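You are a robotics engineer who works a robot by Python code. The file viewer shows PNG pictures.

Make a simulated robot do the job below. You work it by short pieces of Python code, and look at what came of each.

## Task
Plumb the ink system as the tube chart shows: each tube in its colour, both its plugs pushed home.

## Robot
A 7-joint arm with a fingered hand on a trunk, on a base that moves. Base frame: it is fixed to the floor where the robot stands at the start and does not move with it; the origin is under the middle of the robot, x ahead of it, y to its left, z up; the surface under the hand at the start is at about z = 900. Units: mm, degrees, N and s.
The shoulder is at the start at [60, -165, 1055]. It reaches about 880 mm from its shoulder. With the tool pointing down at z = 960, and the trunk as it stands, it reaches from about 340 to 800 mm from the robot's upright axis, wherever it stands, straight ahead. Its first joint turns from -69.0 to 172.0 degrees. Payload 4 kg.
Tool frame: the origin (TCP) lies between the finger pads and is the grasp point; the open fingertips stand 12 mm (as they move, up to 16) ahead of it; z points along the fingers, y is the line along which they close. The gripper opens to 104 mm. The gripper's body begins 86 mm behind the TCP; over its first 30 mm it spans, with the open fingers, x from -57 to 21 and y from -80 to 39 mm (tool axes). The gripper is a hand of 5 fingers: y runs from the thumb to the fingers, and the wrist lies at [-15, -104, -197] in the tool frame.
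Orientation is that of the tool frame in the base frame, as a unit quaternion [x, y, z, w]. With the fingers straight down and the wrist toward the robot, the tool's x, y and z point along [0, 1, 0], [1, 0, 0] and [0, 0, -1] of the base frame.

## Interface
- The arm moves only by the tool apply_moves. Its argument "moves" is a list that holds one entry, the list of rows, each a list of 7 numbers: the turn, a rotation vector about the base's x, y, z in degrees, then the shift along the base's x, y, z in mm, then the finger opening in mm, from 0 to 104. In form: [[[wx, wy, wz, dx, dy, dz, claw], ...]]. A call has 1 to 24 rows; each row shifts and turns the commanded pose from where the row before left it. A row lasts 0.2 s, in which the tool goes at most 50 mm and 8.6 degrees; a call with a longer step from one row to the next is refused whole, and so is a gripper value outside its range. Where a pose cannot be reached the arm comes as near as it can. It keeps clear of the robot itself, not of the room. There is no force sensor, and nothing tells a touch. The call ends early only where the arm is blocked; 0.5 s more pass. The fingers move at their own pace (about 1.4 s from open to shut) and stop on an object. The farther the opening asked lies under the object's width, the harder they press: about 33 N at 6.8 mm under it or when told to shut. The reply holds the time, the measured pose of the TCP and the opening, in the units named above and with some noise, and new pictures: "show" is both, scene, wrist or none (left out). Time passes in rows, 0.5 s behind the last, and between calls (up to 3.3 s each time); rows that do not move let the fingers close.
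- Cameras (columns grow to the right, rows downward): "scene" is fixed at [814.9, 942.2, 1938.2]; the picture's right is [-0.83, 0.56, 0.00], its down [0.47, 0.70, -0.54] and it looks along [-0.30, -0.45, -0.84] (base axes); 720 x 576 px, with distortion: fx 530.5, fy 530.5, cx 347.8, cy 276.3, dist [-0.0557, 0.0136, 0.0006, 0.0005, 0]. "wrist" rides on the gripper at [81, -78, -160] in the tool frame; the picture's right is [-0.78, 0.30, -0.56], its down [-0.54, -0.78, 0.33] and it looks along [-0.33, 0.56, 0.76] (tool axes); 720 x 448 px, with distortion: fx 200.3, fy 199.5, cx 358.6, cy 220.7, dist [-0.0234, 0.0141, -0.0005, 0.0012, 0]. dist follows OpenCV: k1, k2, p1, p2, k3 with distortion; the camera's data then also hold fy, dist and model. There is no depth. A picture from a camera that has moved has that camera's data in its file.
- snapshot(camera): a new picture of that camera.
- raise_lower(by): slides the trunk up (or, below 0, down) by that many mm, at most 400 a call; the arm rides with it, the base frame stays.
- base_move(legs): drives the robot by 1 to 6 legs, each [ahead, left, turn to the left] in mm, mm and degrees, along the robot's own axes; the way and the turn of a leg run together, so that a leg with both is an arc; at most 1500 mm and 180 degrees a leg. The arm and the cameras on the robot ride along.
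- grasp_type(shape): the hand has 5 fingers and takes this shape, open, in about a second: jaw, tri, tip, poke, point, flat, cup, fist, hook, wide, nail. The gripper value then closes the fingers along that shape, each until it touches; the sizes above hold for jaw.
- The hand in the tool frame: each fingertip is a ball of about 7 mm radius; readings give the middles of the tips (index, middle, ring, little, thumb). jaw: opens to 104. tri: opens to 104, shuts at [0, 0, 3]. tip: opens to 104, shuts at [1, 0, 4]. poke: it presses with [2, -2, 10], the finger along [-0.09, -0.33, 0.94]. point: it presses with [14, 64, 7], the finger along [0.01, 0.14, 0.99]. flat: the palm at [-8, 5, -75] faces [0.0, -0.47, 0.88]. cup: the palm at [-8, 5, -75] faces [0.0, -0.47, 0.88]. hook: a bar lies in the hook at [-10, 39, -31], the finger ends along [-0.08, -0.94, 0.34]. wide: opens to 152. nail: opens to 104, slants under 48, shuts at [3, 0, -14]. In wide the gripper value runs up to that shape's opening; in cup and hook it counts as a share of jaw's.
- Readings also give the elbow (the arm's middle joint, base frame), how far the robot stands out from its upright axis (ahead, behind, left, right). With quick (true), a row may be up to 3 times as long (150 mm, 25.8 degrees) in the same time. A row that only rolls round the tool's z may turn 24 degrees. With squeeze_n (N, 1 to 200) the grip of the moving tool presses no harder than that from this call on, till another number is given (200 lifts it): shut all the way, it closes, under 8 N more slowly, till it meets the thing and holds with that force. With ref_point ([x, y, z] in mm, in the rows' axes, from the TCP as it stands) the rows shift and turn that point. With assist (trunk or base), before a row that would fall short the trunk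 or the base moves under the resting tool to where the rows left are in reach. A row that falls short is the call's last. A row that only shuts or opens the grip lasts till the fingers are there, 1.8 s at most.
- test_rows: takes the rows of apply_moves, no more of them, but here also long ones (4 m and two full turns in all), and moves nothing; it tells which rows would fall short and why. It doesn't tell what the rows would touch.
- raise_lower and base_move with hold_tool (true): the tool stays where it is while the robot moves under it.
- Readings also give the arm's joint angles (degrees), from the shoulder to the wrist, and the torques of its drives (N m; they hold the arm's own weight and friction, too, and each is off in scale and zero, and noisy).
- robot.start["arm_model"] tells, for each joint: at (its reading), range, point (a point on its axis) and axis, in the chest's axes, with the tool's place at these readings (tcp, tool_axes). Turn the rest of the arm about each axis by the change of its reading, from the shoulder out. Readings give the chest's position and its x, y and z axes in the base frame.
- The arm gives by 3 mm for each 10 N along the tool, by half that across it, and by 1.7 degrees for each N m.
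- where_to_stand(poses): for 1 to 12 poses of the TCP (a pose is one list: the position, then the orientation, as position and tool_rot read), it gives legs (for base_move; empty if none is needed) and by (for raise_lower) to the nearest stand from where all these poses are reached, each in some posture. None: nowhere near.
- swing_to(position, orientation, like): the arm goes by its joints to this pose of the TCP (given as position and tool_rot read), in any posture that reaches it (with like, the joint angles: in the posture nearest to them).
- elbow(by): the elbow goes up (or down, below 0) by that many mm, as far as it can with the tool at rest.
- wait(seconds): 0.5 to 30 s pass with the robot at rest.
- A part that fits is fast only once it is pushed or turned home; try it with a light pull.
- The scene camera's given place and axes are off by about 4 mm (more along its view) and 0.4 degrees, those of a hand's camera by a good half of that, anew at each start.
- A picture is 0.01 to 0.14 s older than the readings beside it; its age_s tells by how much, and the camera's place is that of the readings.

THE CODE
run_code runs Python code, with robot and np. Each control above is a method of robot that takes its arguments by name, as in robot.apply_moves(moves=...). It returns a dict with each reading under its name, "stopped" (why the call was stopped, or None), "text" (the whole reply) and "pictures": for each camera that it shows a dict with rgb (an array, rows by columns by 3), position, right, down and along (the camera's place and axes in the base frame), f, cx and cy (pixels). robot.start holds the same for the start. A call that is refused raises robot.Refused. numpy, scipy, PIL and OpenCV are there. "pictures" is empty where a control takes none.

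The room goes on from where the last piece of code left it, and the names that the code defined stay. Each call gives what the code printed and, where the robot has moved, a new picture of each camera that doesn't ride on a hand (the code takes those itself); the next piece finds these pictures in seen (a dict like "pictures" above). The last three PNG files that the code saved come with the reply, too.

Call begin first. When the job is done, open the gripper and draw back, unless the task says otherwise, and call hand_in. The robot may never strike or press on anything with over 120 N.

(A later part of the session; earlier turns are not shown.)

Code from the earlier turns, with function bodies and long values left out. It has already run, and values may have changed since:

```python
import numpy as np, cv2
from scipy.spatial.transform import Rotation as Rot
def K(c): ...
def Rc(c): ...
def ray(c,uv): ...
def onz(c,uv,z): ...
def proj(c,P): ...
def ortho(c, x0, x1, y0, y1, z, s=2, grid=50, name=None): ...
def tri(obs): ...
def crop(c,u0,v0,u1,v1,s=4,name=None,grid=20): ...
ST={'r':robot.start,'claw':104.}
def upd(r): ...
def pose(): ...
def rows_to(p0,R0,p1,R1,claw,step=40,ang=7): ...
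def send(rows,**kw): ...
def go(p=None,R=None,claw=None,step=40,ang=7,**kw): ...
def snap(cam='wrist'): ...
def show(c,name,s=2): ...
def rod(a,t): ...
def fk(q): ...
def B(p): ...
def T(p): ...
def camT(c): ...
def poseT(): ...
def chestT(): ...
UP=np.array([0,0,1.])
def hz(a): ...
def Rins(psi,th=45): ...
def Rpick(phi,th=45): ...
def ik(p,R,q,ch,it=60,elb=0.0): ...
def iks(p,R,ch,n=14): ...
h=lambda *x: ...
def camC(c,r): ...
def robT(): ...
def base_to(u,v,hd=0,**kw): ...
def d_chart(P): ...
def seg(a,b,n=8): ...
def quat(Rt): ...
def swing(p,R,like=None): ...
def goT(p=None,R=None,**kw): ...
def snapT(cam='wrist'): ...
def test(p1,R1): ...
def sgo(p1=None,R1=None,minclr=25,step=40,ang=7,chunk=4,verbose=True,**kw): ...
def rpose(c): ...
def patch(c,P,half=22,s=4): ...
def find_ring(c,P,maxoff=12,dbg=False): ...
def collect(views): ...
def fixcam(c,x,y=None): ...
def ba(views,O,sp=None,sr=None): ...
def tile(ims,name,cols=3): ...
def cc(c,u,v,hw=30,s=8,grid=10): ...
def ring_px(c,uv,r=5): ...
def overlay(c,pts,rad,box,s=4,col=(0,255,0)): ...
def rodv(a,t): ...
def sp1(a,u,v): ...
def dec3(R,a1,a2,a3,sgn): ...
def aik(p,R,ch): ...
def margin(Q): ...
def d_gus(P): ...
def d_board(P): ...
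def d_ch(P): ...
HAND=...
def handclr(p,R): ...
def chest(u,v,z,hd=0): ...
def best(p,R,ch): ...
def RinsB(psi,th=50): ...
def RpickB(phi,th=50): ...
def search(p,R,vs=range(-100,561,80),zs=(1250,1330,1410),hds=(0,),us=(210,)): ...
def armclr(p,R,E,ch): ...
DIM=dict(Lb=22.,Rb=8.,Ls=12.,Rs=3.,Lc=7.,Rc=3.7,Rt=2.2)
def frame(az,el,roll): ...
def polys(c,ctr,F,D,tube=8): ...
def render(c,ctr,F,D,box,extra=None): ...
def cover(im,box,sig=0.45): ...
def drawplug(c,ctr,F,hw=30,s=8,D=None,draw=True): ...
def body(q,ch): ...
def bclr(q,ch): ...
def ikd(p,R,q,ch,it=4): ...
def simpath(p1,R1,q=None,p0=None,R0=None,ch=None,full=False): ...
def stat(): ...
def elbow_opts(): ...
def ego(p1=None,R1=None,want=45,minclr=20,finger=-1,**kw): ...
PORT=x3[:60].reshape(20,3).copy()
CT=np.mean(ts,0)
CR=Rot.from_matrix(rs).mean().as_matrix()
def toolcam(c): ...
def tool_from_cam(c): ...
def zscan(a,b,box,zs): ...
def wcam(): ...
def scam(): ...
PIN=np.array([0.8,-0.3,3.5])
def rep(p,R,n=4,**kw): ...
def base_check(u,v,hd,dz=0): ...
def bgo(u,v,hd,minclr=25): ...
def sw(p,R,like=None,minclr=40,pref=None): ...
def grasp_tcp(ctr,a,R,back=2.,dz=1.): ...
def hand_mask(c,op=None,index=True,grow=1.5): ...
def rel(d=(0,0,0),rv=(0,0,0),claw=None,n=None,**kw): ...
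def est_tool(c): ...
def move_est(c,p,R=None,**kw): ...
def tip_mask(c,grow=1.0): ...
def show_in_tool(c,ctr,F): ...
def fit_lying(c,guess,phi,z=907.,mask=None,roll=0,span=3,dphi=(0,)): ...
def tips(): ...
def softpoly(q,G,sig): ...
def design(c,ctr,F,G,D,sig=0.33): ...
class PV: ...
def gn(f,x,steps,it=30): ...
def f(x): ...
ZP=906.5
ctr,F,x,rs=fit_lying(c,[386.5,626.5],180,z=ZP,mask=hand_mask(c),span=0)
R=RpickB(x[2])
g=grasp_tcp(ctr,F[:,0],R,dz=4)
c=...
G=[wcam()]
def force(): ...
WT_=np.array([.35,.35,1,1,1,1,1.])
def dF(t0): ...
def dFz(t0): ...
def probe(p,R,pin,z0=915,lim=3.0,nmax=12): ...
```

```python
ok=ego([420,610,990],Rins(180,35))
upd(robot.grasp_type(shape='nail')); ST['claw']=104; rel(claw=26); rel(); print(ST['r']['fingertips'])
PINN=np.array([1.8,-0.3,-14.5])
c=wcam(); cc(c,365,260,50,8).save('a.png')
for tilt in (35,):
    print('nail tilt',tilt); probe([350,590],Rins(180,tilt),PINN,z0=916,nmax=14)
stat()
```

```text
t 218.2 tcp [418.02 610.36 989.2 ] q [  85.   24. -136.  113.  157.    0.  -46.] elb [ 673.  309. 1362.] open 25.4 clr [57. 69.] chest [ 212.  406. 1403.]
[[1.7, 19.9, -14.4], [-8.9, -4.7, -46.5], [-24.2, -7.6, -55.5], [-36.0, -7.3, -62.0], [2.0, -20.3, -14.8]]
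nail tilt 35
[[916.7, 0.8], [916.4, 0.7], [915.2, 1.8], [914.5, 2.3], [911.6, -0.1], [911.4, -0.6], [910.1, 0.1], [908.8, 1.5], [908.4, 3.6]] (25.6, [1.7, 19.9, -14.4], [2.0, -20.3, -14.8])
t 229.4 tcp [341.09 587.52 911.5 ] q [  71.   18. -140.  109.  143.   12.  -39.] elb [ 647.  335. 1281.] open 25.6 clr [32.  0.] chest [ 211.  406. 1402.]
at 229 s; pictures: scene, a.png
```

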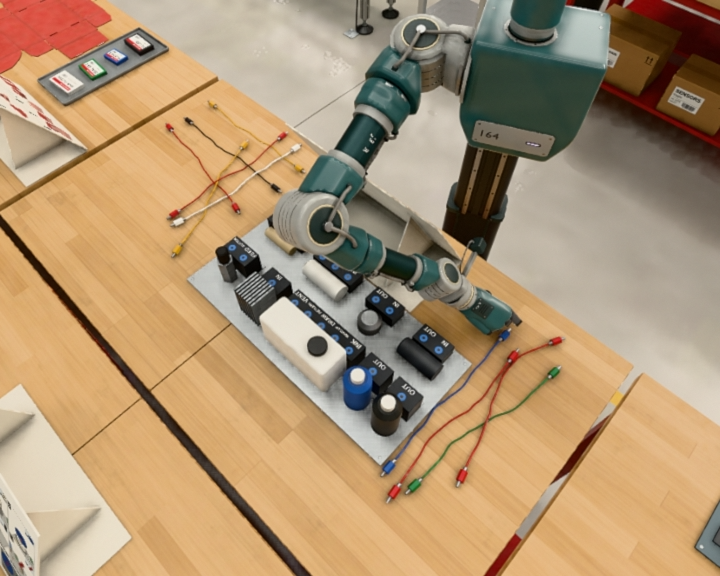

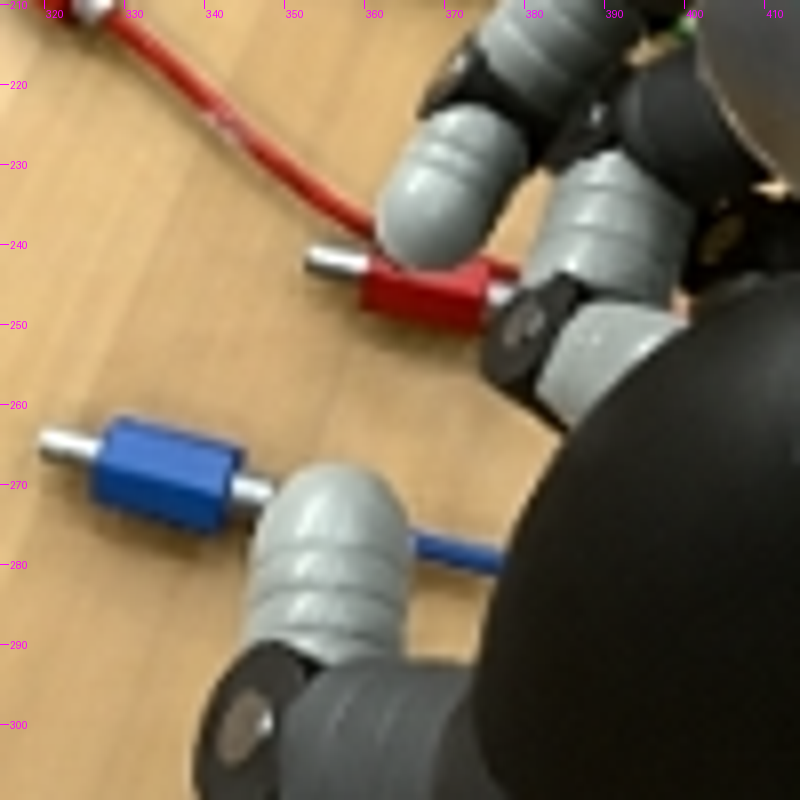

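```python
rel([0,0,30]); ego([425,650,940],Rins(180,35),finger=-5)
c=wcam(); ortho(c,330,450,590,710,ZP,s=5,grid=20,name='o.png')
```

```text
t 231.4 tcp [425.79 648.79 940.3 ] q [  76.   19. -131.  100.  142.   -4.  -34.] elb [ 657.  332. 1312.] open 25.6 clr [65. 31.] chest [ 211.  407. 1402.]
at 231 s; pictures: scene, o.png
```

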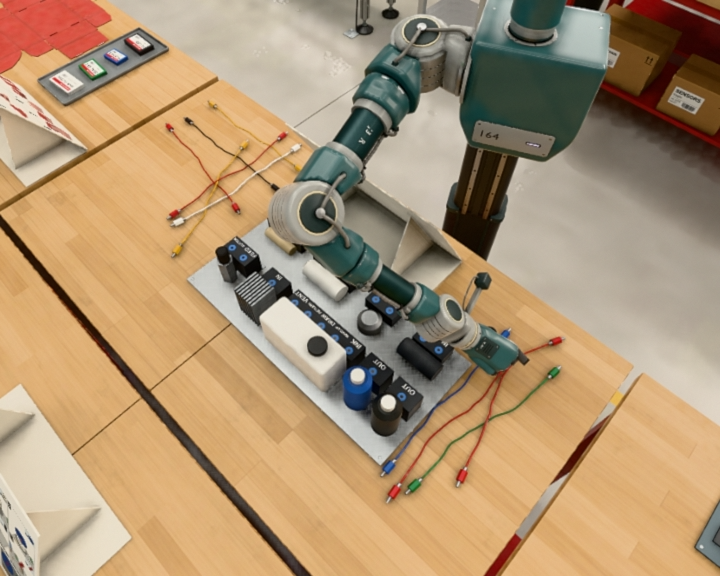

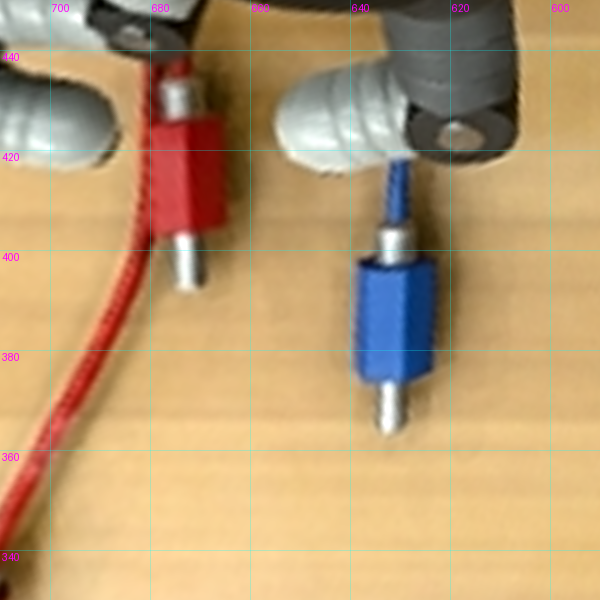

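```python
def touch_down(lim=2.0,nmax=9,step=1.0):
    t0=force()[0]; L=[]
    for k in range(nmax):
        rel([0,0,-step]); f=dFz(t0); L.append(round(f,1))
        if f>lim: break
    return L
ZP=907.
ctr,F,x,rs=fit_lying(c,[386.5,631],178,z=ZP,span=1.5); print(x,rs)
R=Rins(x[2],35); g=ctr-1*F[:,0]-R@PINN
move_est(c,g+[0,0,25],R); move_est(wcam(),g+[0,0,10],R); rel([0,0,-3])
print(touch_down()); c=wcam(); p,Rr=est_tool(c); print(p+Rr@PINN); G=[c]
r=rel(claw=0,squeeze_n=6); rel(n=2); print(tips()); G.append(wcam())
rel([0,0,10],n=2); print(tips()); G.append(wcam())
for sq in (6,12,20,33):
    rel(n=2,squeeze_n=sq); upd(robot.wait(seconds=8)); print(sq,tips()); G.append(wcam())
    if ST['r']['opening']<3: break
tile([cc(q,360,258,30,8) for q in G],'a.png',4)
```

```text
[386.91 631.04 178.74  -0.76] 7.48442416039657
[np.float64(-0.4), np.float64(-0.2), np.float64(1.0), np.float64(2.0)]
[386.74 630.91 910.7 ]
(9.9, [3.7, 11.3, -13.3], [3.1, -13.8, -14.9])
(9.0, [2.5, 11.8, -13.3], [3.1, -13.8, -14.9])
6 (8.8, [3.0, 11.4, -12.7], [3.1, -13.8, -14.9])
12 (8.2, [3.0, 11.4, -12.7], [3.1, -13.8, -14.9])
20 (7.3, [2.7, 10.1, -13.2], [3.1, -13.7, -15.4])
33 (5.8, [4.8, 9.9, -12.3], [4.7, -12.7, -14.9])
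at 275 s; pictures: scene, a.png
```

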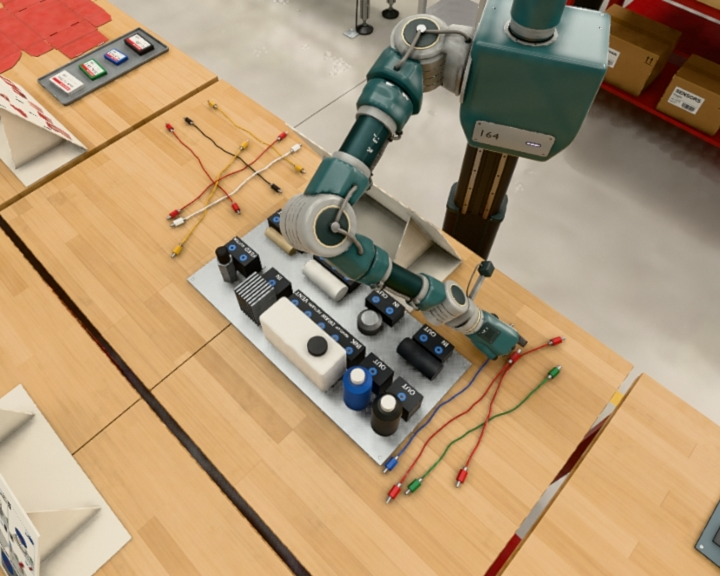

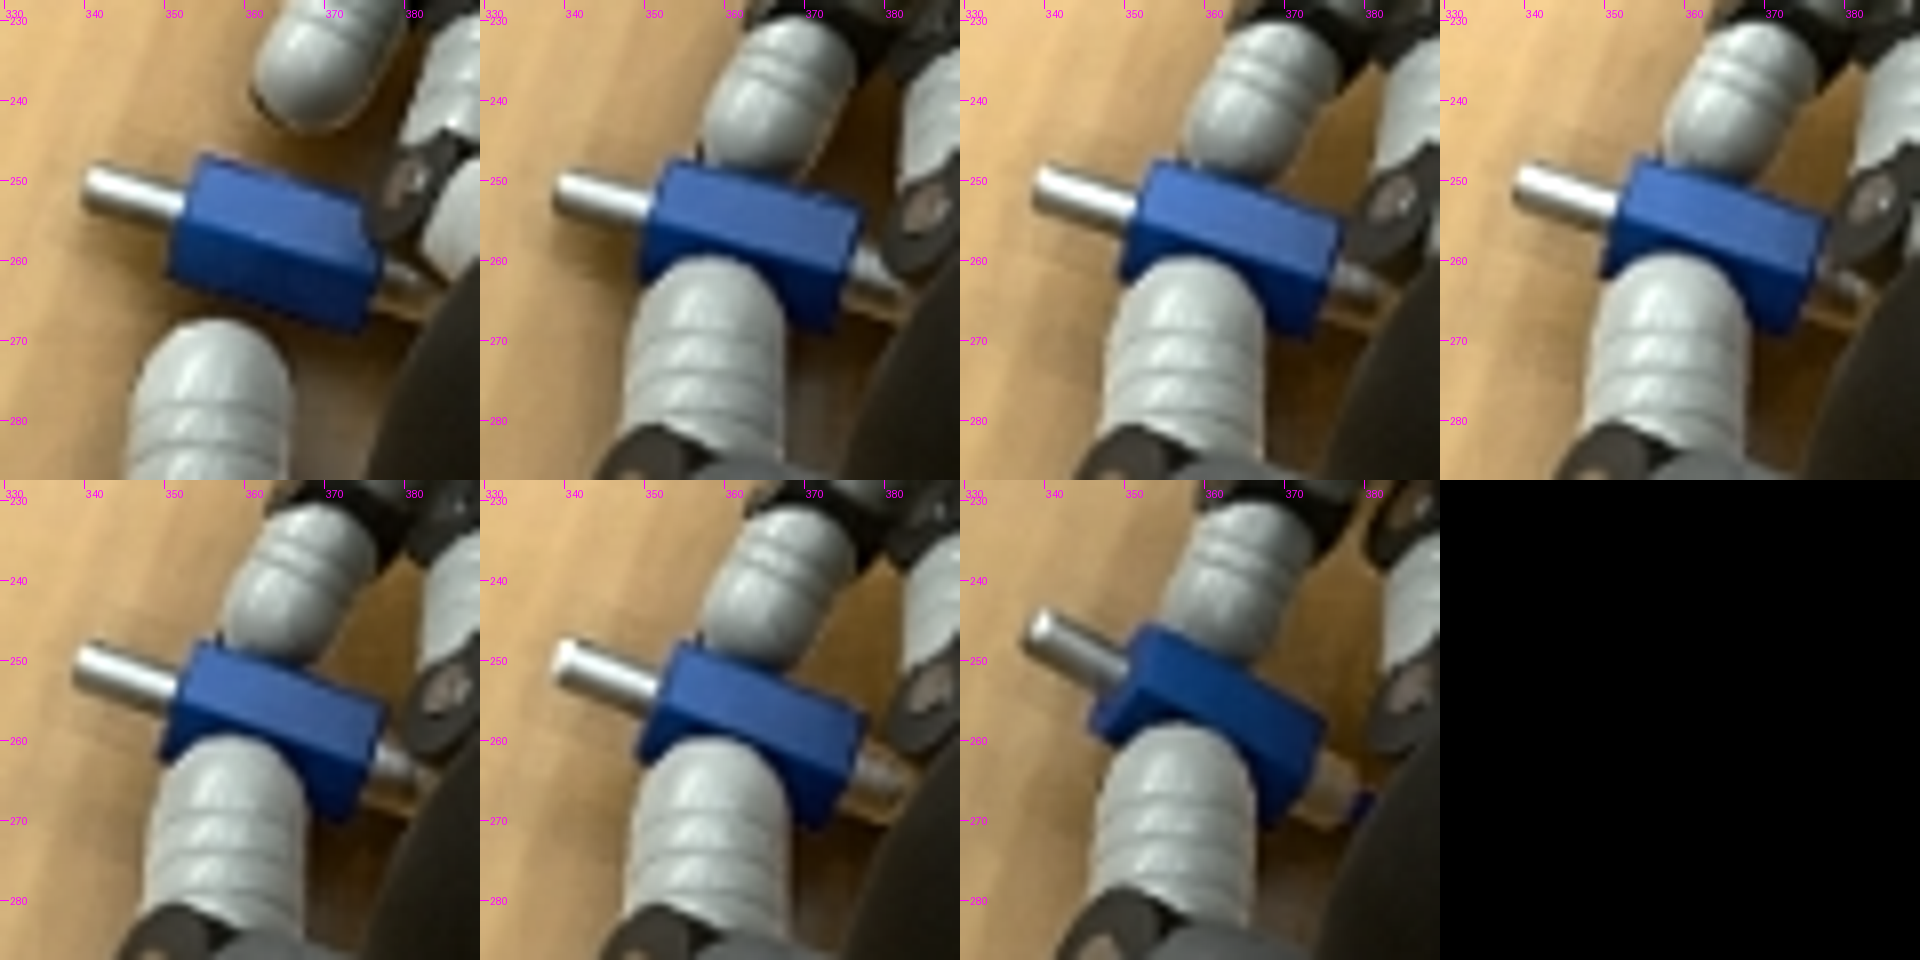

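```python
rel(n=1,squeeze_n=9); rel([0,0,-8],n=2); rel(claw=26); rel([0,0,4])
def nail_masks(c,grow=1.0):
    ft=np.array(c['r']['fingertips']); tc=toolcam(c); m=np.zeros(c['rgb'].shape[:2],np.uint8); mi=np.zeros(m.shape,np.float32)
    def ball(m,p,r,g):
        p=np.array(p,float); uv=proj(tc,p); rr=r/((p-CT)@CR[:,2])*tc['f']+g
        cv2.circle(m,tuple(int(v) for v in np.round(uv*16)),int(rr*16),1,-1,cv2.LINE_8,4)
    th=ft[4]; ix=ft[0]
    for t in (0,5,10,15,20): ball(m,th+[0,-t,-.35*t],7.3+t*.03,grow)
    for t in (0,5,10,15,20): ball(mi,ix+[0,t,-.35*t],7,0)
    ball(m,[-6,-26,-62],18,grow); ball(m,[-10,8,-38],7,grow)
    return m>0,cv2.GaussianBlur(mi,(3,3),.6)
c=wcam(); m,mi=nail_masks(c)
ctr,F,x,rs=fit_lying(c,[387,631],178,z=ZP,mask=m|(mi>.1),span=3); print(x,rs)
cm=dict(c); cm['rgb']=np.where(m[...,None],c['rgb']//2+[0,100,0],c['rgb']).astype(np.uint8)
ims=[drawplug(cm,ctr,F)]
R=Rins(x[2],35); g=ctr-1*F[:,0]-R@PINN
move_est(c,g+[0,0,8],R); rel([0,0,-2]); print(touch_down(2.0)); c=wcam(); p,Rr=est_tool(c); print(p+Rr@PINN)
m,mi=nail_masks(c); ctr,F,x,rs=fit_lying(c,ctr,x[2],z=ZP,mask=m|(mi>.1),span=0); print(x,rs); show_in_tool(c,ctr,F)
rel(claw=0,squeeze_n=9); rel(n=2); print(tips()); g1=wcam()
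rel([0,0,12],n=2); print(tips()); g2=wcam()
def fit_hand(c,ctr0,F0,sig_pos=(1.5,1.5,1.5),sig_rot=(15,15,15),pivot=None,masks=None,k=12.):
    # all in tool frame; rotation about the pivot
    tc=toolcam(c); m,mi=(masks or nail_masks)(c); pivot=ctr0 if pivot is None else pivot
    def pose_(y):
        Rr=Rot.from_rotvec(y[3:],degrees=True).as_matrix(); return pivot+y[:3]+Rr@(ctr0-pivot),Rr@F0
    y=np.zeros(6)
    for band in (4,3):
        pv=PV(tc,*pose_(y),mask=m,band=band,bgm=mi)
        y,r=gn(lambda y:np.r_[pv.res(*pose_(y)),k*3*y[:3]/sig_pos,k*3*y[3:]/sig_rot],y,[.4]*3+[2]*3)
    return pose_(y)+(y,r[:-6].std())
p,Rr=tool_from_cam(c); c_t=Rr.T@(ctr-p); F_t=Rr.T@F
for q in (g1,g2):
    c_t,F_t,y,rs=fit_hand(q,c_t,F_t); print(c_t,F_t[:,0],y,rs,'theta',np.degrees(np.arctan2(F_t[0,0],F_t[2,0]))); ims.append(drawplug(toolcam(q),c_t,F_t))
tile(ims,'a.png')
```

```text
[383.89 629.24 178.93  -0.22] 7.43229702895161
[np.float64(0.3), np.float64(0.7), np.float64(2.6)]
[385.24 627.66 910.03]
[385.32 628.5  176.96  -2.53] 11.052659971877251
in tool: ctr [  0.04   0.8  -12.09] axis [0.82 0.04 0.57]
(8.2, [2.5, 11.0, -13.5], [3.4, -15.5, -15.1])
(8.1, [2.5, 11.0, -13.5], [3.4, -15.5, -15.1])
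[  0.13  -0.97 -10.91] [ 0.83 -0.03  0.56] [ 0.09 -1.77  1.18 -2.63  1.29 -6.43] 8.80933898682553 theta 56.212589192068464
[  0.04  -0.96 -10.43] [ 0.86 -0.03  0.51] [-0.09  0.01  0.49  1.45  2.98  0.83] 8.834175185682781 theta 59.2404480221634
at 285 s; pictures: scene, a.png
```

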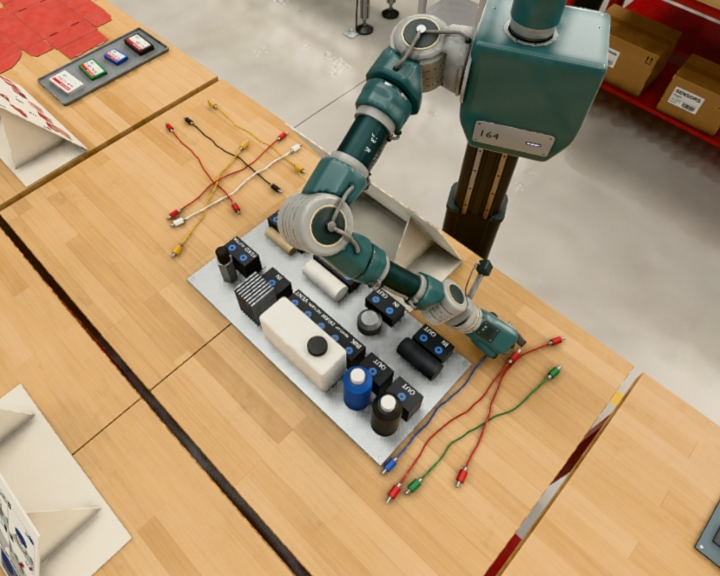

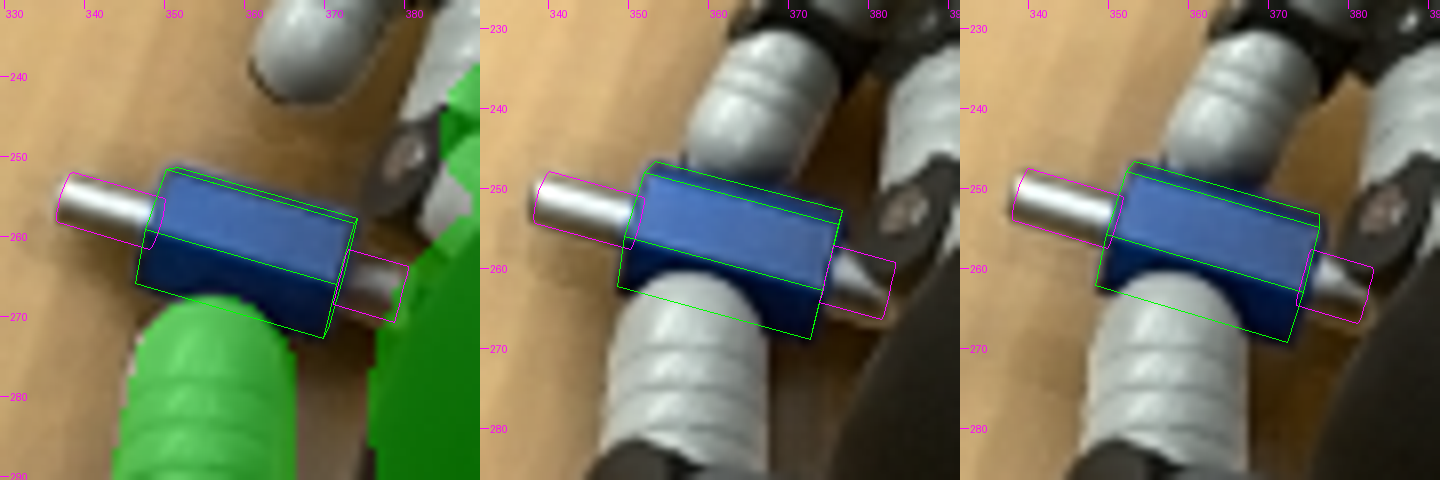

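```python
def held():
    o=ST['r']['opening']
    if o<3: print('LOST PLUG')
    return o>=3
def track(ims=None,**kw):
    global c_t,F_t
    q=wcam(); c_t,F_t,y,rs=fit_hand(q,c_t,F_t,**kw); print('  in hand',c_t,F_t[:,0],'theta',round(np.degrees(np.arctan2(F_t[0,0],F_t[2,0])),1),'res',round(rs,1),'open',ST['r']['opening'])
    if ims is not None: ims.append(drawplug(toolcam(q),c_t,F_t))
    return q
ims=[];SS_=[]
for p,R in [([430,640,1000],Rins(178,35)),([500,660,1040],Rins(180,0)),([570,660,1060],RinsB(5,30)),([620,640,1060],RinsB(10,57))]:
    if not(ego(p,R,step=25,finger=5) and held()): break
    q=track(ims); SS_.append(scam())
tile(ims,'a.png',4); tile([crop(s,340,280,600,560,3) for s in SS_],'b.png',2); show(q,'w.png')
```

```text
t 286.9 tcp [ 431.26  637.77 1001.4 ] q [  87.   21. -135.  110.  141.   -0.  -25.] elb [ 667.  328. 1372.] open 8.1 clr [88. 90.] chest [ 211.  407. 1403.]
  in hand [-0.09 -0.67 -9.55] [ 0.89 -0.05  0.45] theta 63.3 res 13.8 open 8.1
t 289.0 tcp [ 476.24  654.88 1025.8 ] q [ 106.    5. -147.  117.  164.   19.  -41.] elb [ 642.  407. 1480.] open 8.2 clr [92. 97.] chest [ 211.  407. 1403.]
  in hand [  0.19  -1.05 -10.35] [ 0.9  -0.05  0.43] theta 64.5 res 12.1 open 8.2
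NOT MOVING: clr 49 err 149.6 [ 134.  -22. -146.  126.  163.   31.  -46.] would fall short: row 1, 2, 3, 4 (row 1: joint 3, 5 at its end (1 is at the shoulder); short by 18.0 mm and 9.0 degrees; another posture of the arm reaches the last pose; with assist the robot looks for a place from which the rows are in reach)
at 289 s; pictures: scene, a.png, b.png, w.png
```

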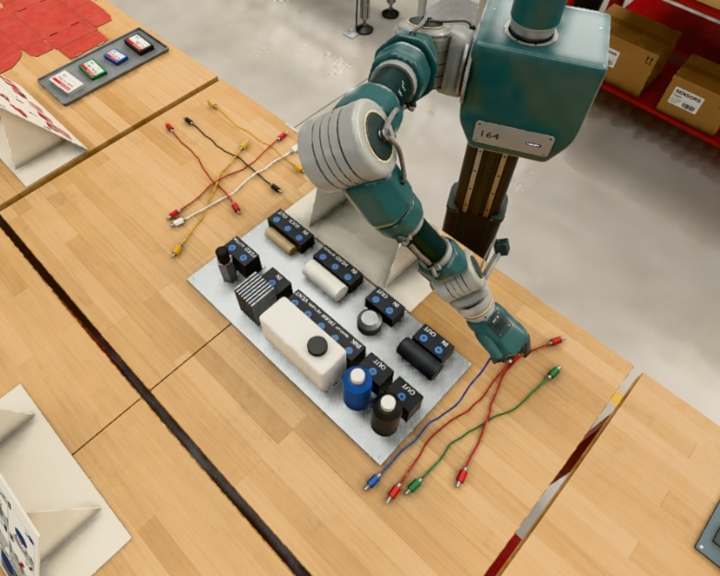

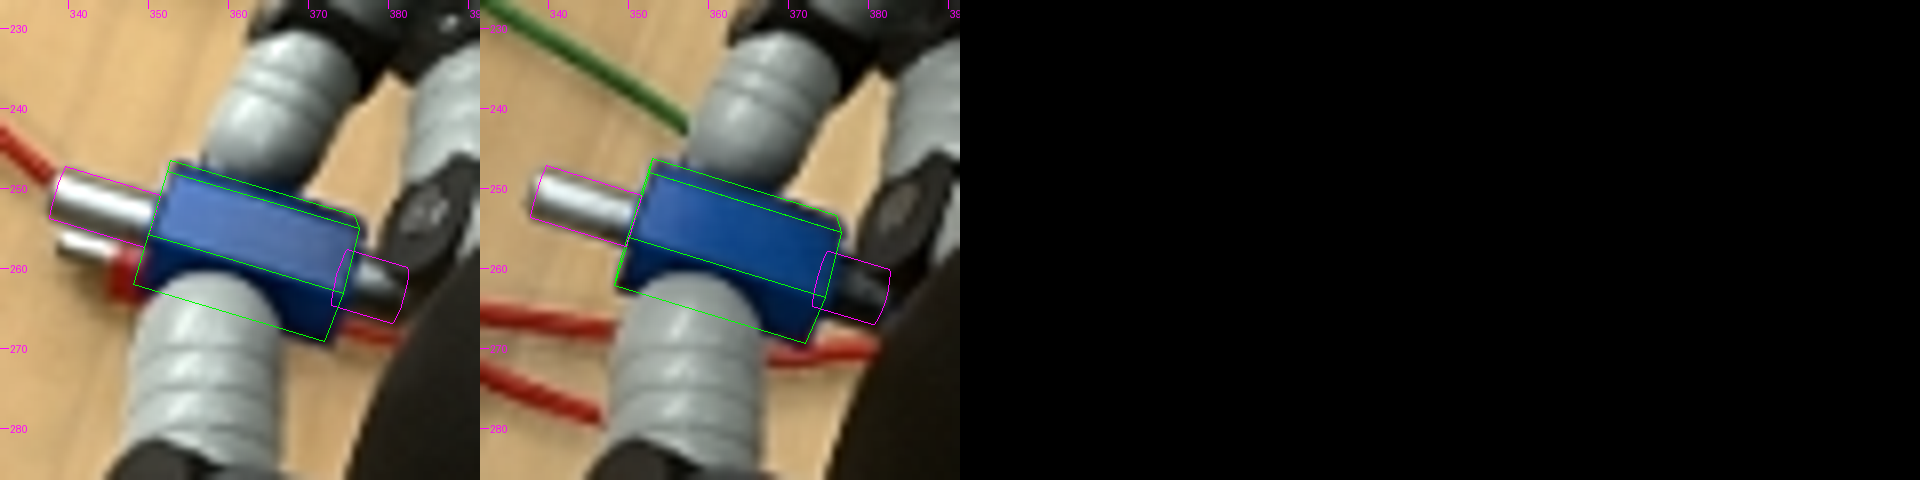

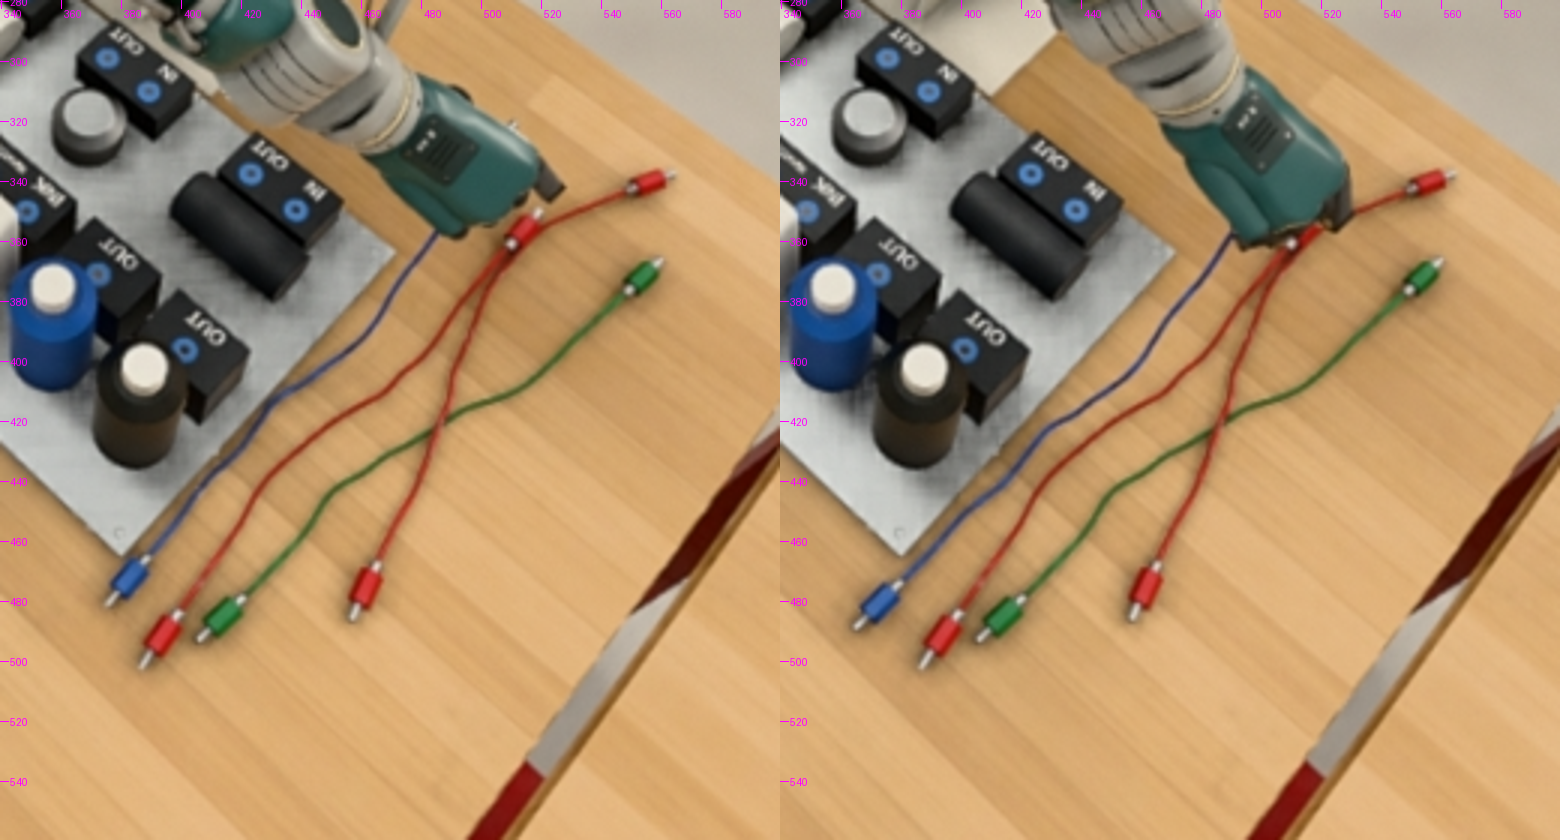

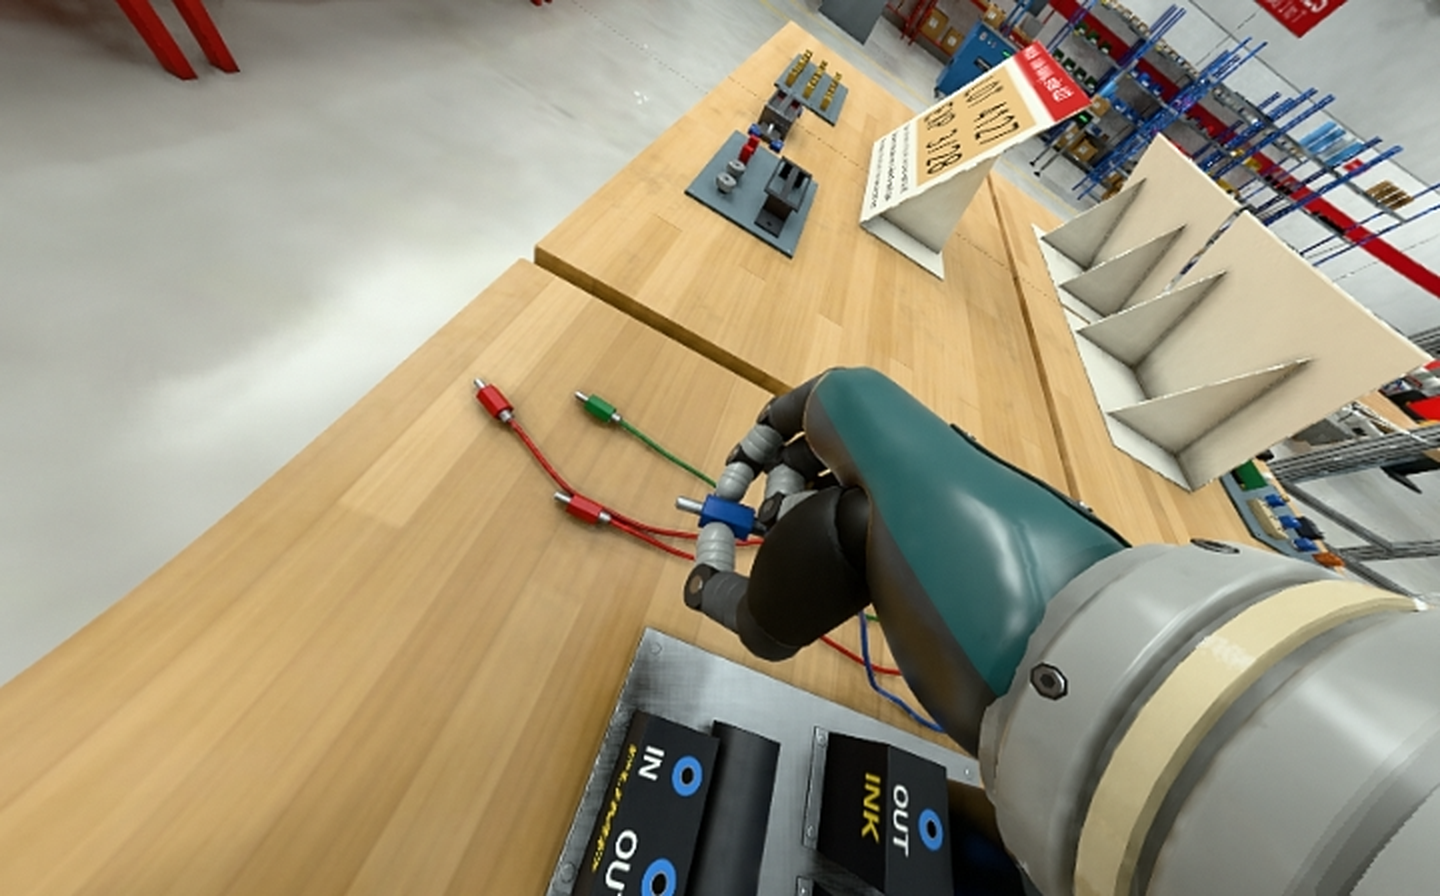

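```python
def swivel_opts(mm=6,qn=None,pR=None,ch=None):
    p,R=pR or poseT();ch=ch or chestT();q=np.array(ST['r']['joint angles']) if qn is None else qn; Q,E=aik(p,R,ch); out=[]
    if not len(Q): return out
    k=np.argmin(np.abs(Q-q).max(1)); z0=E[k,2]
    for sg in (1,-1):
        cur=k
        while True:
            d=np.abs(Q-Q[cur]).max(1); de=np.linalg.norm(E-E[cur],axis=1)
            c=[j for j in range(len(Q)) if d[j]<60 and de[j]<35 and sg*(E[j,2]-E[cur,2])>1]
            if not c: break
            cur=min(c,key=lambda j:d[j])
            if bclr(Q[cur],ch)[0]<20: break
            if margin(Q[cur])>=mm: out.append((E[cur,2]-z0,Q[cur]))
    return sorted(out,key=lambda t:t[0])
for dz,q in swivel_opts(0): print(round(dz),q.round(),np.round(bclr(q,chestT())))
```

```text
-87 [ 35.  28. -65. 117.  49. -64.  12.] [25. 95.]
-67 [ 40.  30. -71. 117.  50. -60.  16.] [45. 95.]
-46 [ 46.  31. -77. 117.  51. -56.  19.] [65. 95.]
-23 [ 51.  32. -84. 117.  52. -52.  24.] [82. 95.]
24 [ 63.  32. -97. 117.  52. -43.  32.] [89. 95.]
48 [  69.   31. -103.  117.   51.  -39.   37.] [92. 95.]
73 [  74.   30. -109.  117.   49.  -35.   43.] [92. 95.]
97 [  80.   28. -115.  117.   47.  -31.   49.] [92. 95.]
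121 [  85.   26. -121.  117.   43.  -28.   57.] [92. 95.]
144 [  89.   23. -126.  117.   38.  -24.   66.] [92. 95.]
167 [  93.   20. -131.  117.   30.  -21.   77.] [92. 95.]
188 [  97.   16. -135.  117.   20.  -19.   91.] [92. 95.]
208 [ 101.   13. -140.  117.    8.  -18.  107.] [92. 95.]
226 [ 104.    9. -144.  117.   -6.  -18.  124.] [92. 95.]
at 289 s; pictures: none, as the robot has not moved
```

```python
def simroute(wps,q=None,pR=None,ch=None):
    q=np.array(ST['r']['joint angles']) if q is None else q; p0,R0=pR or poseT(); ch=ch or chestT()
    clr=fc=mm=s6=1e9; em=0
    for p1,R1 in wps:
        p1=np.array(p1,float); rv=Rot.from_matrix(R1@R0.T).as_rotvec(); dp=p1-p0
        n=max(1,int(np.linalg.norm(dp)/25),int(np.degrees(np.linalg.norm(rv))/6))
        for t in np.linspace(0,1,n+1)[1:]:
            q,e=ikd(p0+t*dp,Rot.from_rotvec(rv*t).as_matrix()@R0,q,ch); a,b=bclr(q,ch)
            clr=min(clr,a);fc=min(fc,b);mm=min(mm,margin(q));s6=min(s6,abs(q[5]));em=max(em,e)
            if em>8: return dict(q=q,clr=clr,fc=fc,mm=mm,s6=s6,err=em,score=-100)
        p0,R0=p1,R1
    return dict(q=q,clr=clr,fc=fc,mm=mm,s6=s6,err=em,score=min(clr/2.2,mm*1.2,s6*1.3+6,22)+.01*(min(clr,80)+mm+min(s6,30))-em)
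def fmt(s): return f"q{s['q'].round()} clr {s['clr']:.0f} fing {s['fc']:.0f} marg {s['mm']:.0f} j6 {s['s6']:.0f} err {s['err']:.1f} score {s['score']:.1f}"
def route(wps,good=17,minclr=18,finger=0,dry=False,after=None,elb=True,**kw):
    for i in range(len(wps)):
        s=simroute(wps[i:]); dzb=0
        if s['score']<good and elb:
            for dz,qq in swivel_opts():
                s2=simroute(wps[i:],q=qq); s2['score']-=abs(dz)*.005
                if s2['score']>s['score']+(2 if dzb==0 else 0): s,dzb=s2,dz
        if dry: print(round(dzb),fmt(s)); return s
        s1=simroute(wps[i:i+1]) if dzb==0 else s
        if s1['clr']<minclr or s1['err']>3 or s['fc']<finger: print('ROUTE NOT OK',i,round(dzb),fmt(s)); return False
        if dzb: upd(robot.elbow(by=float(dzb))); print('elbow',round(dzb),np.round(ST['r']['joint angles']))
        if not sgo(*wps[i],minclr=minclr,verbose=False,**kw): return False
        p,R=poseT()
        if np.linalg.norm(p-wps[i][0])>7 or Rot.from_matrix(R.T@wps[i][1]).magnitude()>.05: print('FELL SHORT'); stat(); return False
        if after and after() is False: return False
    stat(); return True
sgo([431,638,1001],Rins(178,35),step=25); print(tips())
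r=upd(robot.elbow(by=-90)); stat()
```

```text
t 290.4 tcp [ 428.94  639.3  1002.2 ] q [  87.   20. -135.  110.  146.    0.  -29.] elb [ 669.  332. 1376.] open 8.2 clr [88. 92.] chest [ 212.  407. 1406.]
(8.2, [2.5, 11.0, -13.5], [3.4, -15.5, -15.1])
t 292.6 tcp [ 429.34  639.72 1002.  ] q [  68.   32. -110.  110.   83.  -23.   20.] elb [ 648.  258. 1281.] open 8.6 clr [87. 91.] chest [ 211.  407. 1401.]
at 293 s; pictures: scene
```

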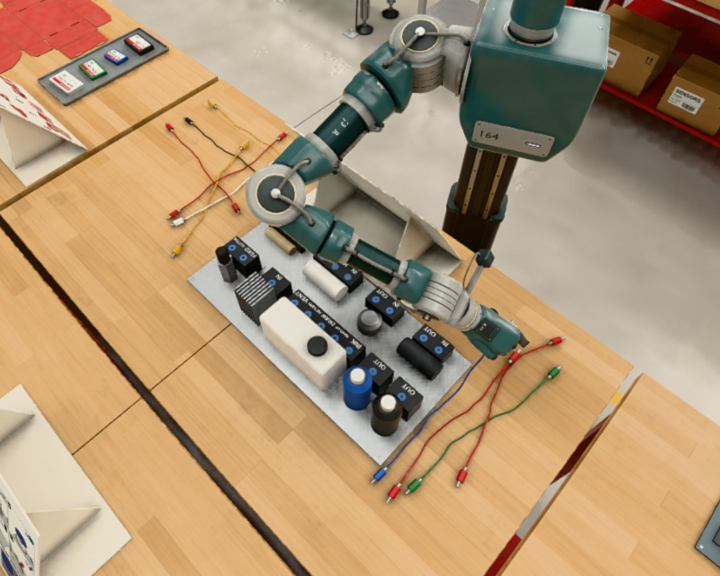

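```python
def fit_hand(c,ctr0,F0,y0=None,sig=(1.,.6,1.,4,20,1.5),masks=None,k=40.):
    # y: shifts along axis, pinch line, normal; turns: roll, pitch, yaw
    tc=toolcam(c); m,mi=(masks or nail_masks)(c); a=F0[:,0]; yv=np.array([0,1.,0]); yv=yv-a*(a@yv); yv/=np.linalg.norm(yv); Bm=np.array([a,yv,np.cross(a,yv)]).T
    def pose_(y):
        Rr=Rot.from_rotvec(Bm[:,1]*y[4],degrees=True).as_matrix()@Rot.from_rotvec(Bm[:,0]*y[3]+Bm[:,2]*y[5],degrees=True).as_matrix(); return ctr0+Bm@y[:3],Rr@F0
    y=np.zeros(6) if y0 is None else y0.copy()
    pv=PV(tc,*pose_(y),mask=m,band=4,bgm=mi)
    cand=[y+np.array([0,0,0,0,d,0]) for d in (-24,-16,-8,0,8,16,24)]
    y=min(cand,key=lambda y:(pv.res(*pose_(y))**2).sum())
    for band in (3,2):
        pv=PV(tc,*pose_(y),mask=m,band=band,bgm=mi)
        y,r=gn(lambda y:np.r_[pv.res(*pose_(y)),k*y/np.array(sig)],y,[.4]*3+[2]*3)
    return pose_(y)+(y,r[:-6].std())
HP={}
def theta(F): return np.degrees(np.arctan2(F[0,0],F[2,0]))
def track(ims=None,q=None,**kw):
    q=q or wcam(); c_,F_,y,rs=fit_hand(q,HP['c0'],HP['F0'],HP.get('y'),**kw); HP.update(c=c_,F=F_,y=y,tip=c_+22*F_[:,0])
    print('  in hand y',y,'theta',round(theta(F_),1),'tip',HP['tip'],'res',round(rs,1),'open',ST['r']['opening'])
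    if ims is not None: ims.append(drawplug(toolcam(q),c_,F_))
    return q
c_,F_,y,rs=fit_hand(g1,Rr.T@(ctr-p) if False else np.array([.13,-.97,-10.91]),rod(np.array([0,1.,0]),np.radians(-9))@F_t,sig=(1,1,1,15,3,10)); print(c_,F_[:,0],theta(F_))
HP.update(c0=c_,F0=F_,y=None)
ims=[];SS_=[]; track(ims,g2); track(ims)
def aft():
    if not held(): return False
    track(ims); SS_.append(scam())
wps=[([500,660,1040],Rins(180,0)),([570,660,1060],RinsB(5,30)),([620,640,1060],RinsB(10,57))]
route(wps+[([655,495,1040],RinsB(15,60)),([655,495,975],RinsB(15,60))],dry=True)
route(wps,after=aft,step=25)
tile(ims,'a.png',4); tile([crop(s,320,290,580,570,3) for s in SS_],'b.png',3)
```

```text
[ -0.01  -0.94 -10.74] [ 0.83 -0.02  0.56] 55.99121612755654
  in hand y [ 0.22  0.21  0.61  0.78  2.88 -0.35] theta 58.9 tip [18.66 -1.36  1.27] res 9.0 open 8.6
  in hand y [ 1.27 -0.42  0.48 -7.06  9.52  1.4 ] theta 65.6 tip [20.8  -1.32 -0.54] res 12.4 open 8.6
0 q[  68.   51. -134.  118.  -50.  -55.   52.] clr 6 fing -1 marg 13 j6 26 err 0.1 score 3.2
  in hand y [ 0.9  -0.71  0.4  -5.32  7.12  0.88] theta 63.2 tip [20.12 -1.81  0.02] res 13.0 open 7.6
  in hand y [ 0.76 -0.54  0.1  -2.22  6.96  0.27] theta 63.0 tip [20.15 -1.88 -0.24] res 13.8 open 8.2
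  in hand y [ 1.12 -0.37 -0.01 -4.58  6.24 -0.67] theta 62.2 tip [20.37 -2.07  0.13] res 11.6 open 8.3
t 299.3 tcp [ 621.37  637.97 1059.9 ] q [  73.   29. -119.  123.  -14.  -71.   35.] elb [ 658.  273. 1303.] open 8.3 clr [26. 90.] chest [ 212.  406. 1403.]
at 300 s; pictures: scene, a.png
```

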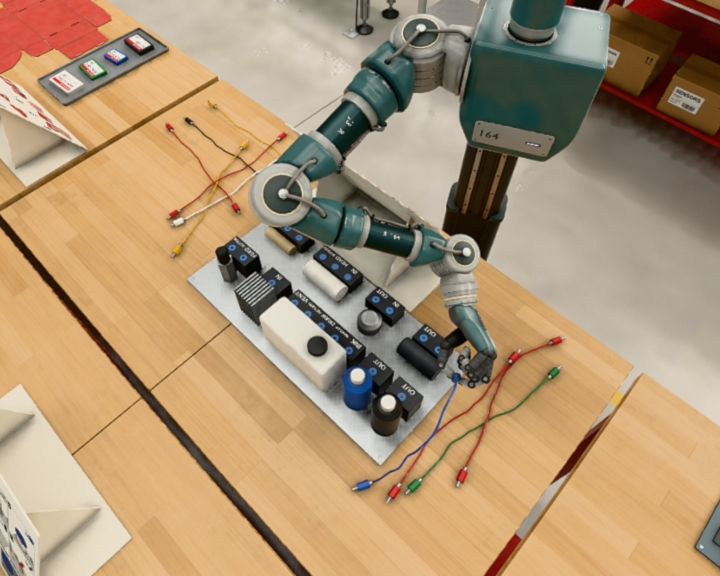

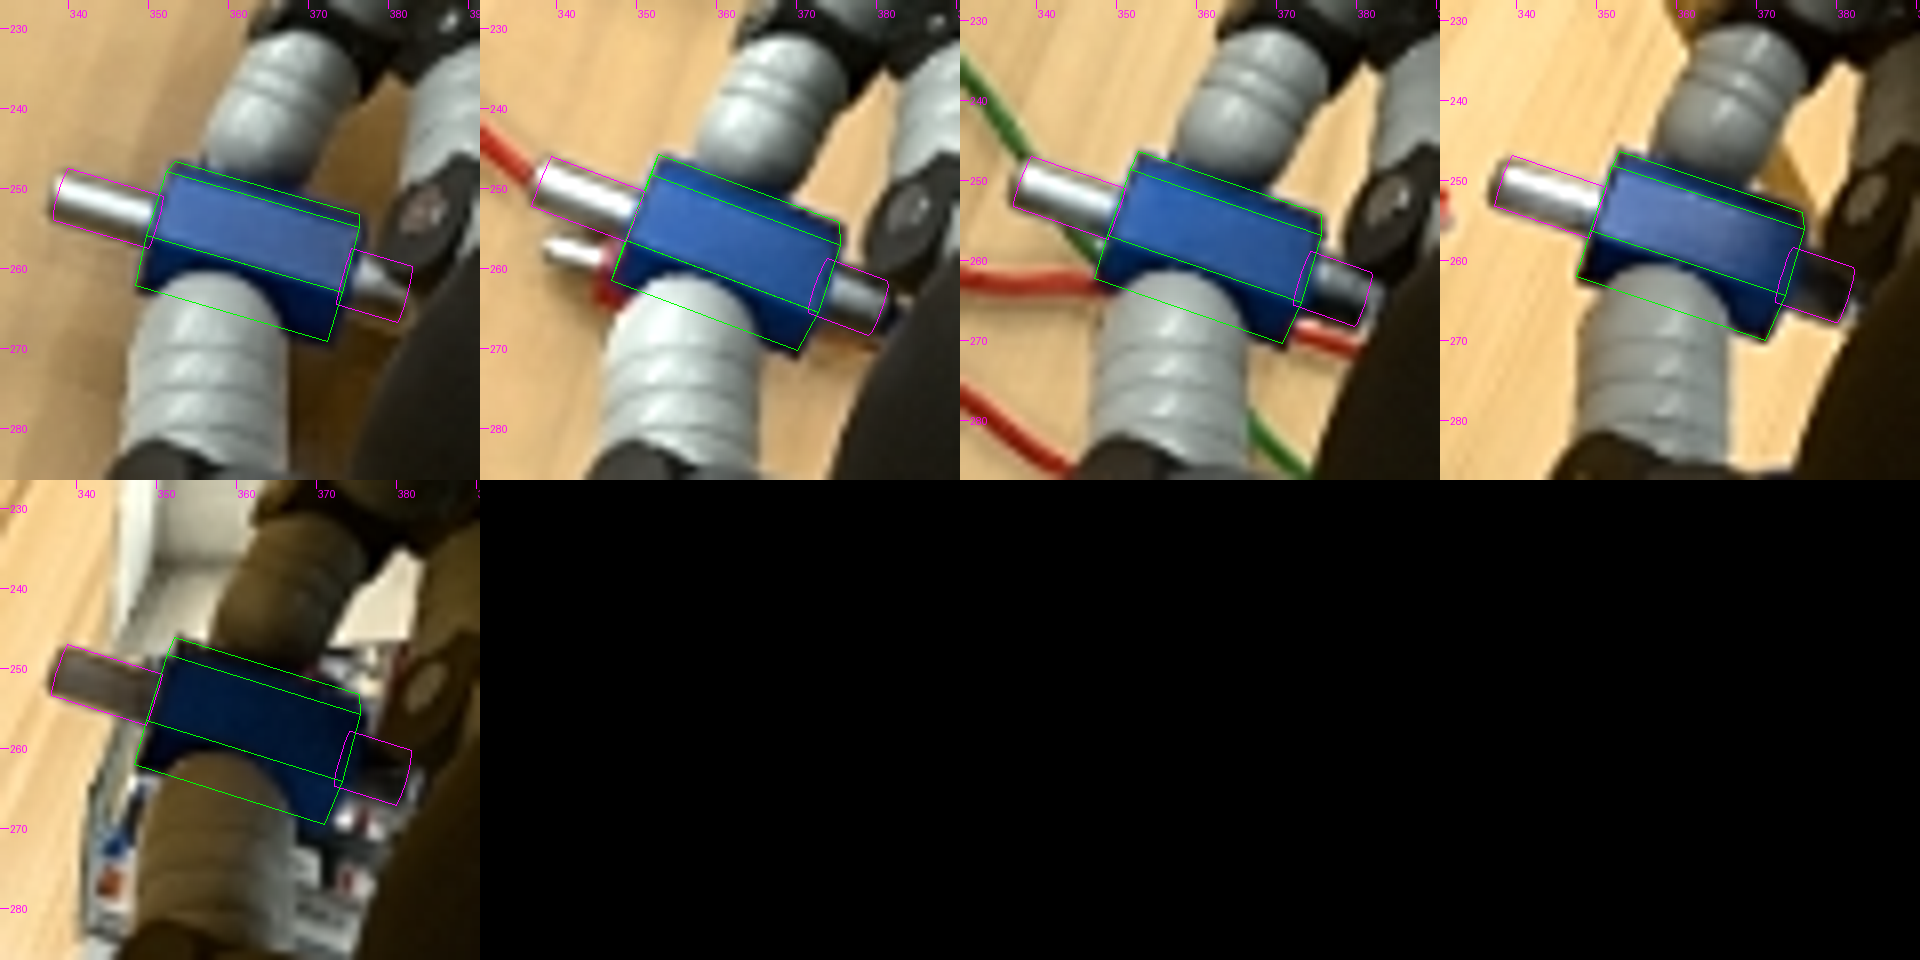

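```python
print(len(SS_))
tile([crop(s,320,290,580,570,3) for s in SS_[1:]],'b2.png',2)
q=wcam(); show(q,'w.png')
HAND_T=HAND.copy()
HAND_N=HAND.copy(); HAND_N[[0,1,2,3,12,13]]=[[2.5,13,-13.5,7],[3,-14,-15,7.3],[2,33,-20,8],[3,48,-40,9],[3,-36,-22,9],[0,-36,-48,10]]
HAND=HAND_N
def ins_pose(port,psi,c_,F_,hgt=0.):
    # tool pose with plug axis down, stem tip hgt above the port; psi = heading of the fingers
    a=F_[:,0]; hh=np.array([0,0,1.])-a*a[2]; hh/=np.linalg.norm(hh)
    R=np.array([-UP,hz(psi),np.cross(-UP,hz(psi))]).T@np.array([a,hh,np.cross(a,hh)])
    return port+hgt*UP-R@(c_+22*a),R
for psi in (0,15,25,35):
    p,R=ins_pose(PORT[1],psi,HP['c'],HP['F'],-8); b,cch=handclr(p,R); print(psi,p,b.round(),cch.min().round()); rep(p,R,2,hds=(-20,0,25),vs=range(200,561,60))
```

```text
3
0 [675.36 496.12 974.59] [ 5.  4. 10. 16. 27. 27. 24. 34. 44. 41. 62. 46.  6. 19. 23. 40. 42. 54. 60. 72. 78. 22. 19. 56.] 35.0
hand clr board 6.0 chart 35.0
  s 19 (210, 260, 1410, 25) [ 41.  28. -93. 100. -33. -62.  26.] [ 576.   95. 1176.] clr 36
  s 19 (210, 200, 1410, 25) [ 46.  18. -96.  91. -29. -63.  27.] [ 581.   97. 1178.] clr 36
15 [674.7  498.51 974.59] [ 5.  4.  9. 19. 29. 27. 24. 38. 47. 41. 64. 48.  5. 19. 20. 33. 41. 49. 58. 71. 76. 21. 13. 48.] 35.0
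hand clr board 5.0 chart 35.0
  s 32 (210, 200, 1410, 25) [ 48.  25. -98.  94. -32. -46.  27.] [ 598.   63. 1198.] clr 62
  s 32 (210, 260, 1410, 25) [  49.   34. -101.  102.  -37.  -47.   32.] [ 603.   71. 1214.] clr 62
25 [673.93 499.97 974.59] [ 5.  4.  8. 22. 31. 27. 24. 41. 48. 41. 64. 49.  5. 19. 19. 30. 39. 45. 56. 72. 79. 21. 16. 49.] 60.0
hand clr board 5.0 chart 60.0
  s 42 (210, 260, 1410, 25) [  51.   37. -103.  101.  -43.  -35.   36.] [ 609.   55. 1230.] clr 81
  s 42 (210, 200, 1410, 25) [  51.   28. -100.   94.  -36.  -34.   31.] [ 609.   47. 1214.] clr 81
35 [672.91 501.28 974.59] [ 5.  4.  8. 24. 32. 27. 24. 42. 50. 40. 65. 49.  4. 12. 17. 27. 37. 41. 46. 60. 63. 31. 15. 56.] 92.0
hand clr board 4.0 chart 92.0
  s 34 (210, 200, 1410, 25) [ 49.  31. -95.  92. -41. -19.  29.] [ 604.   27. 1211.] clr 65
  s 33 (210, 260, 1410, 25) [ 47.  40. -96.  98. -51. -18.  38.] [ 599.   34. 1225.] clr 65
at 300 s; pictures: b2.png, w.png
```

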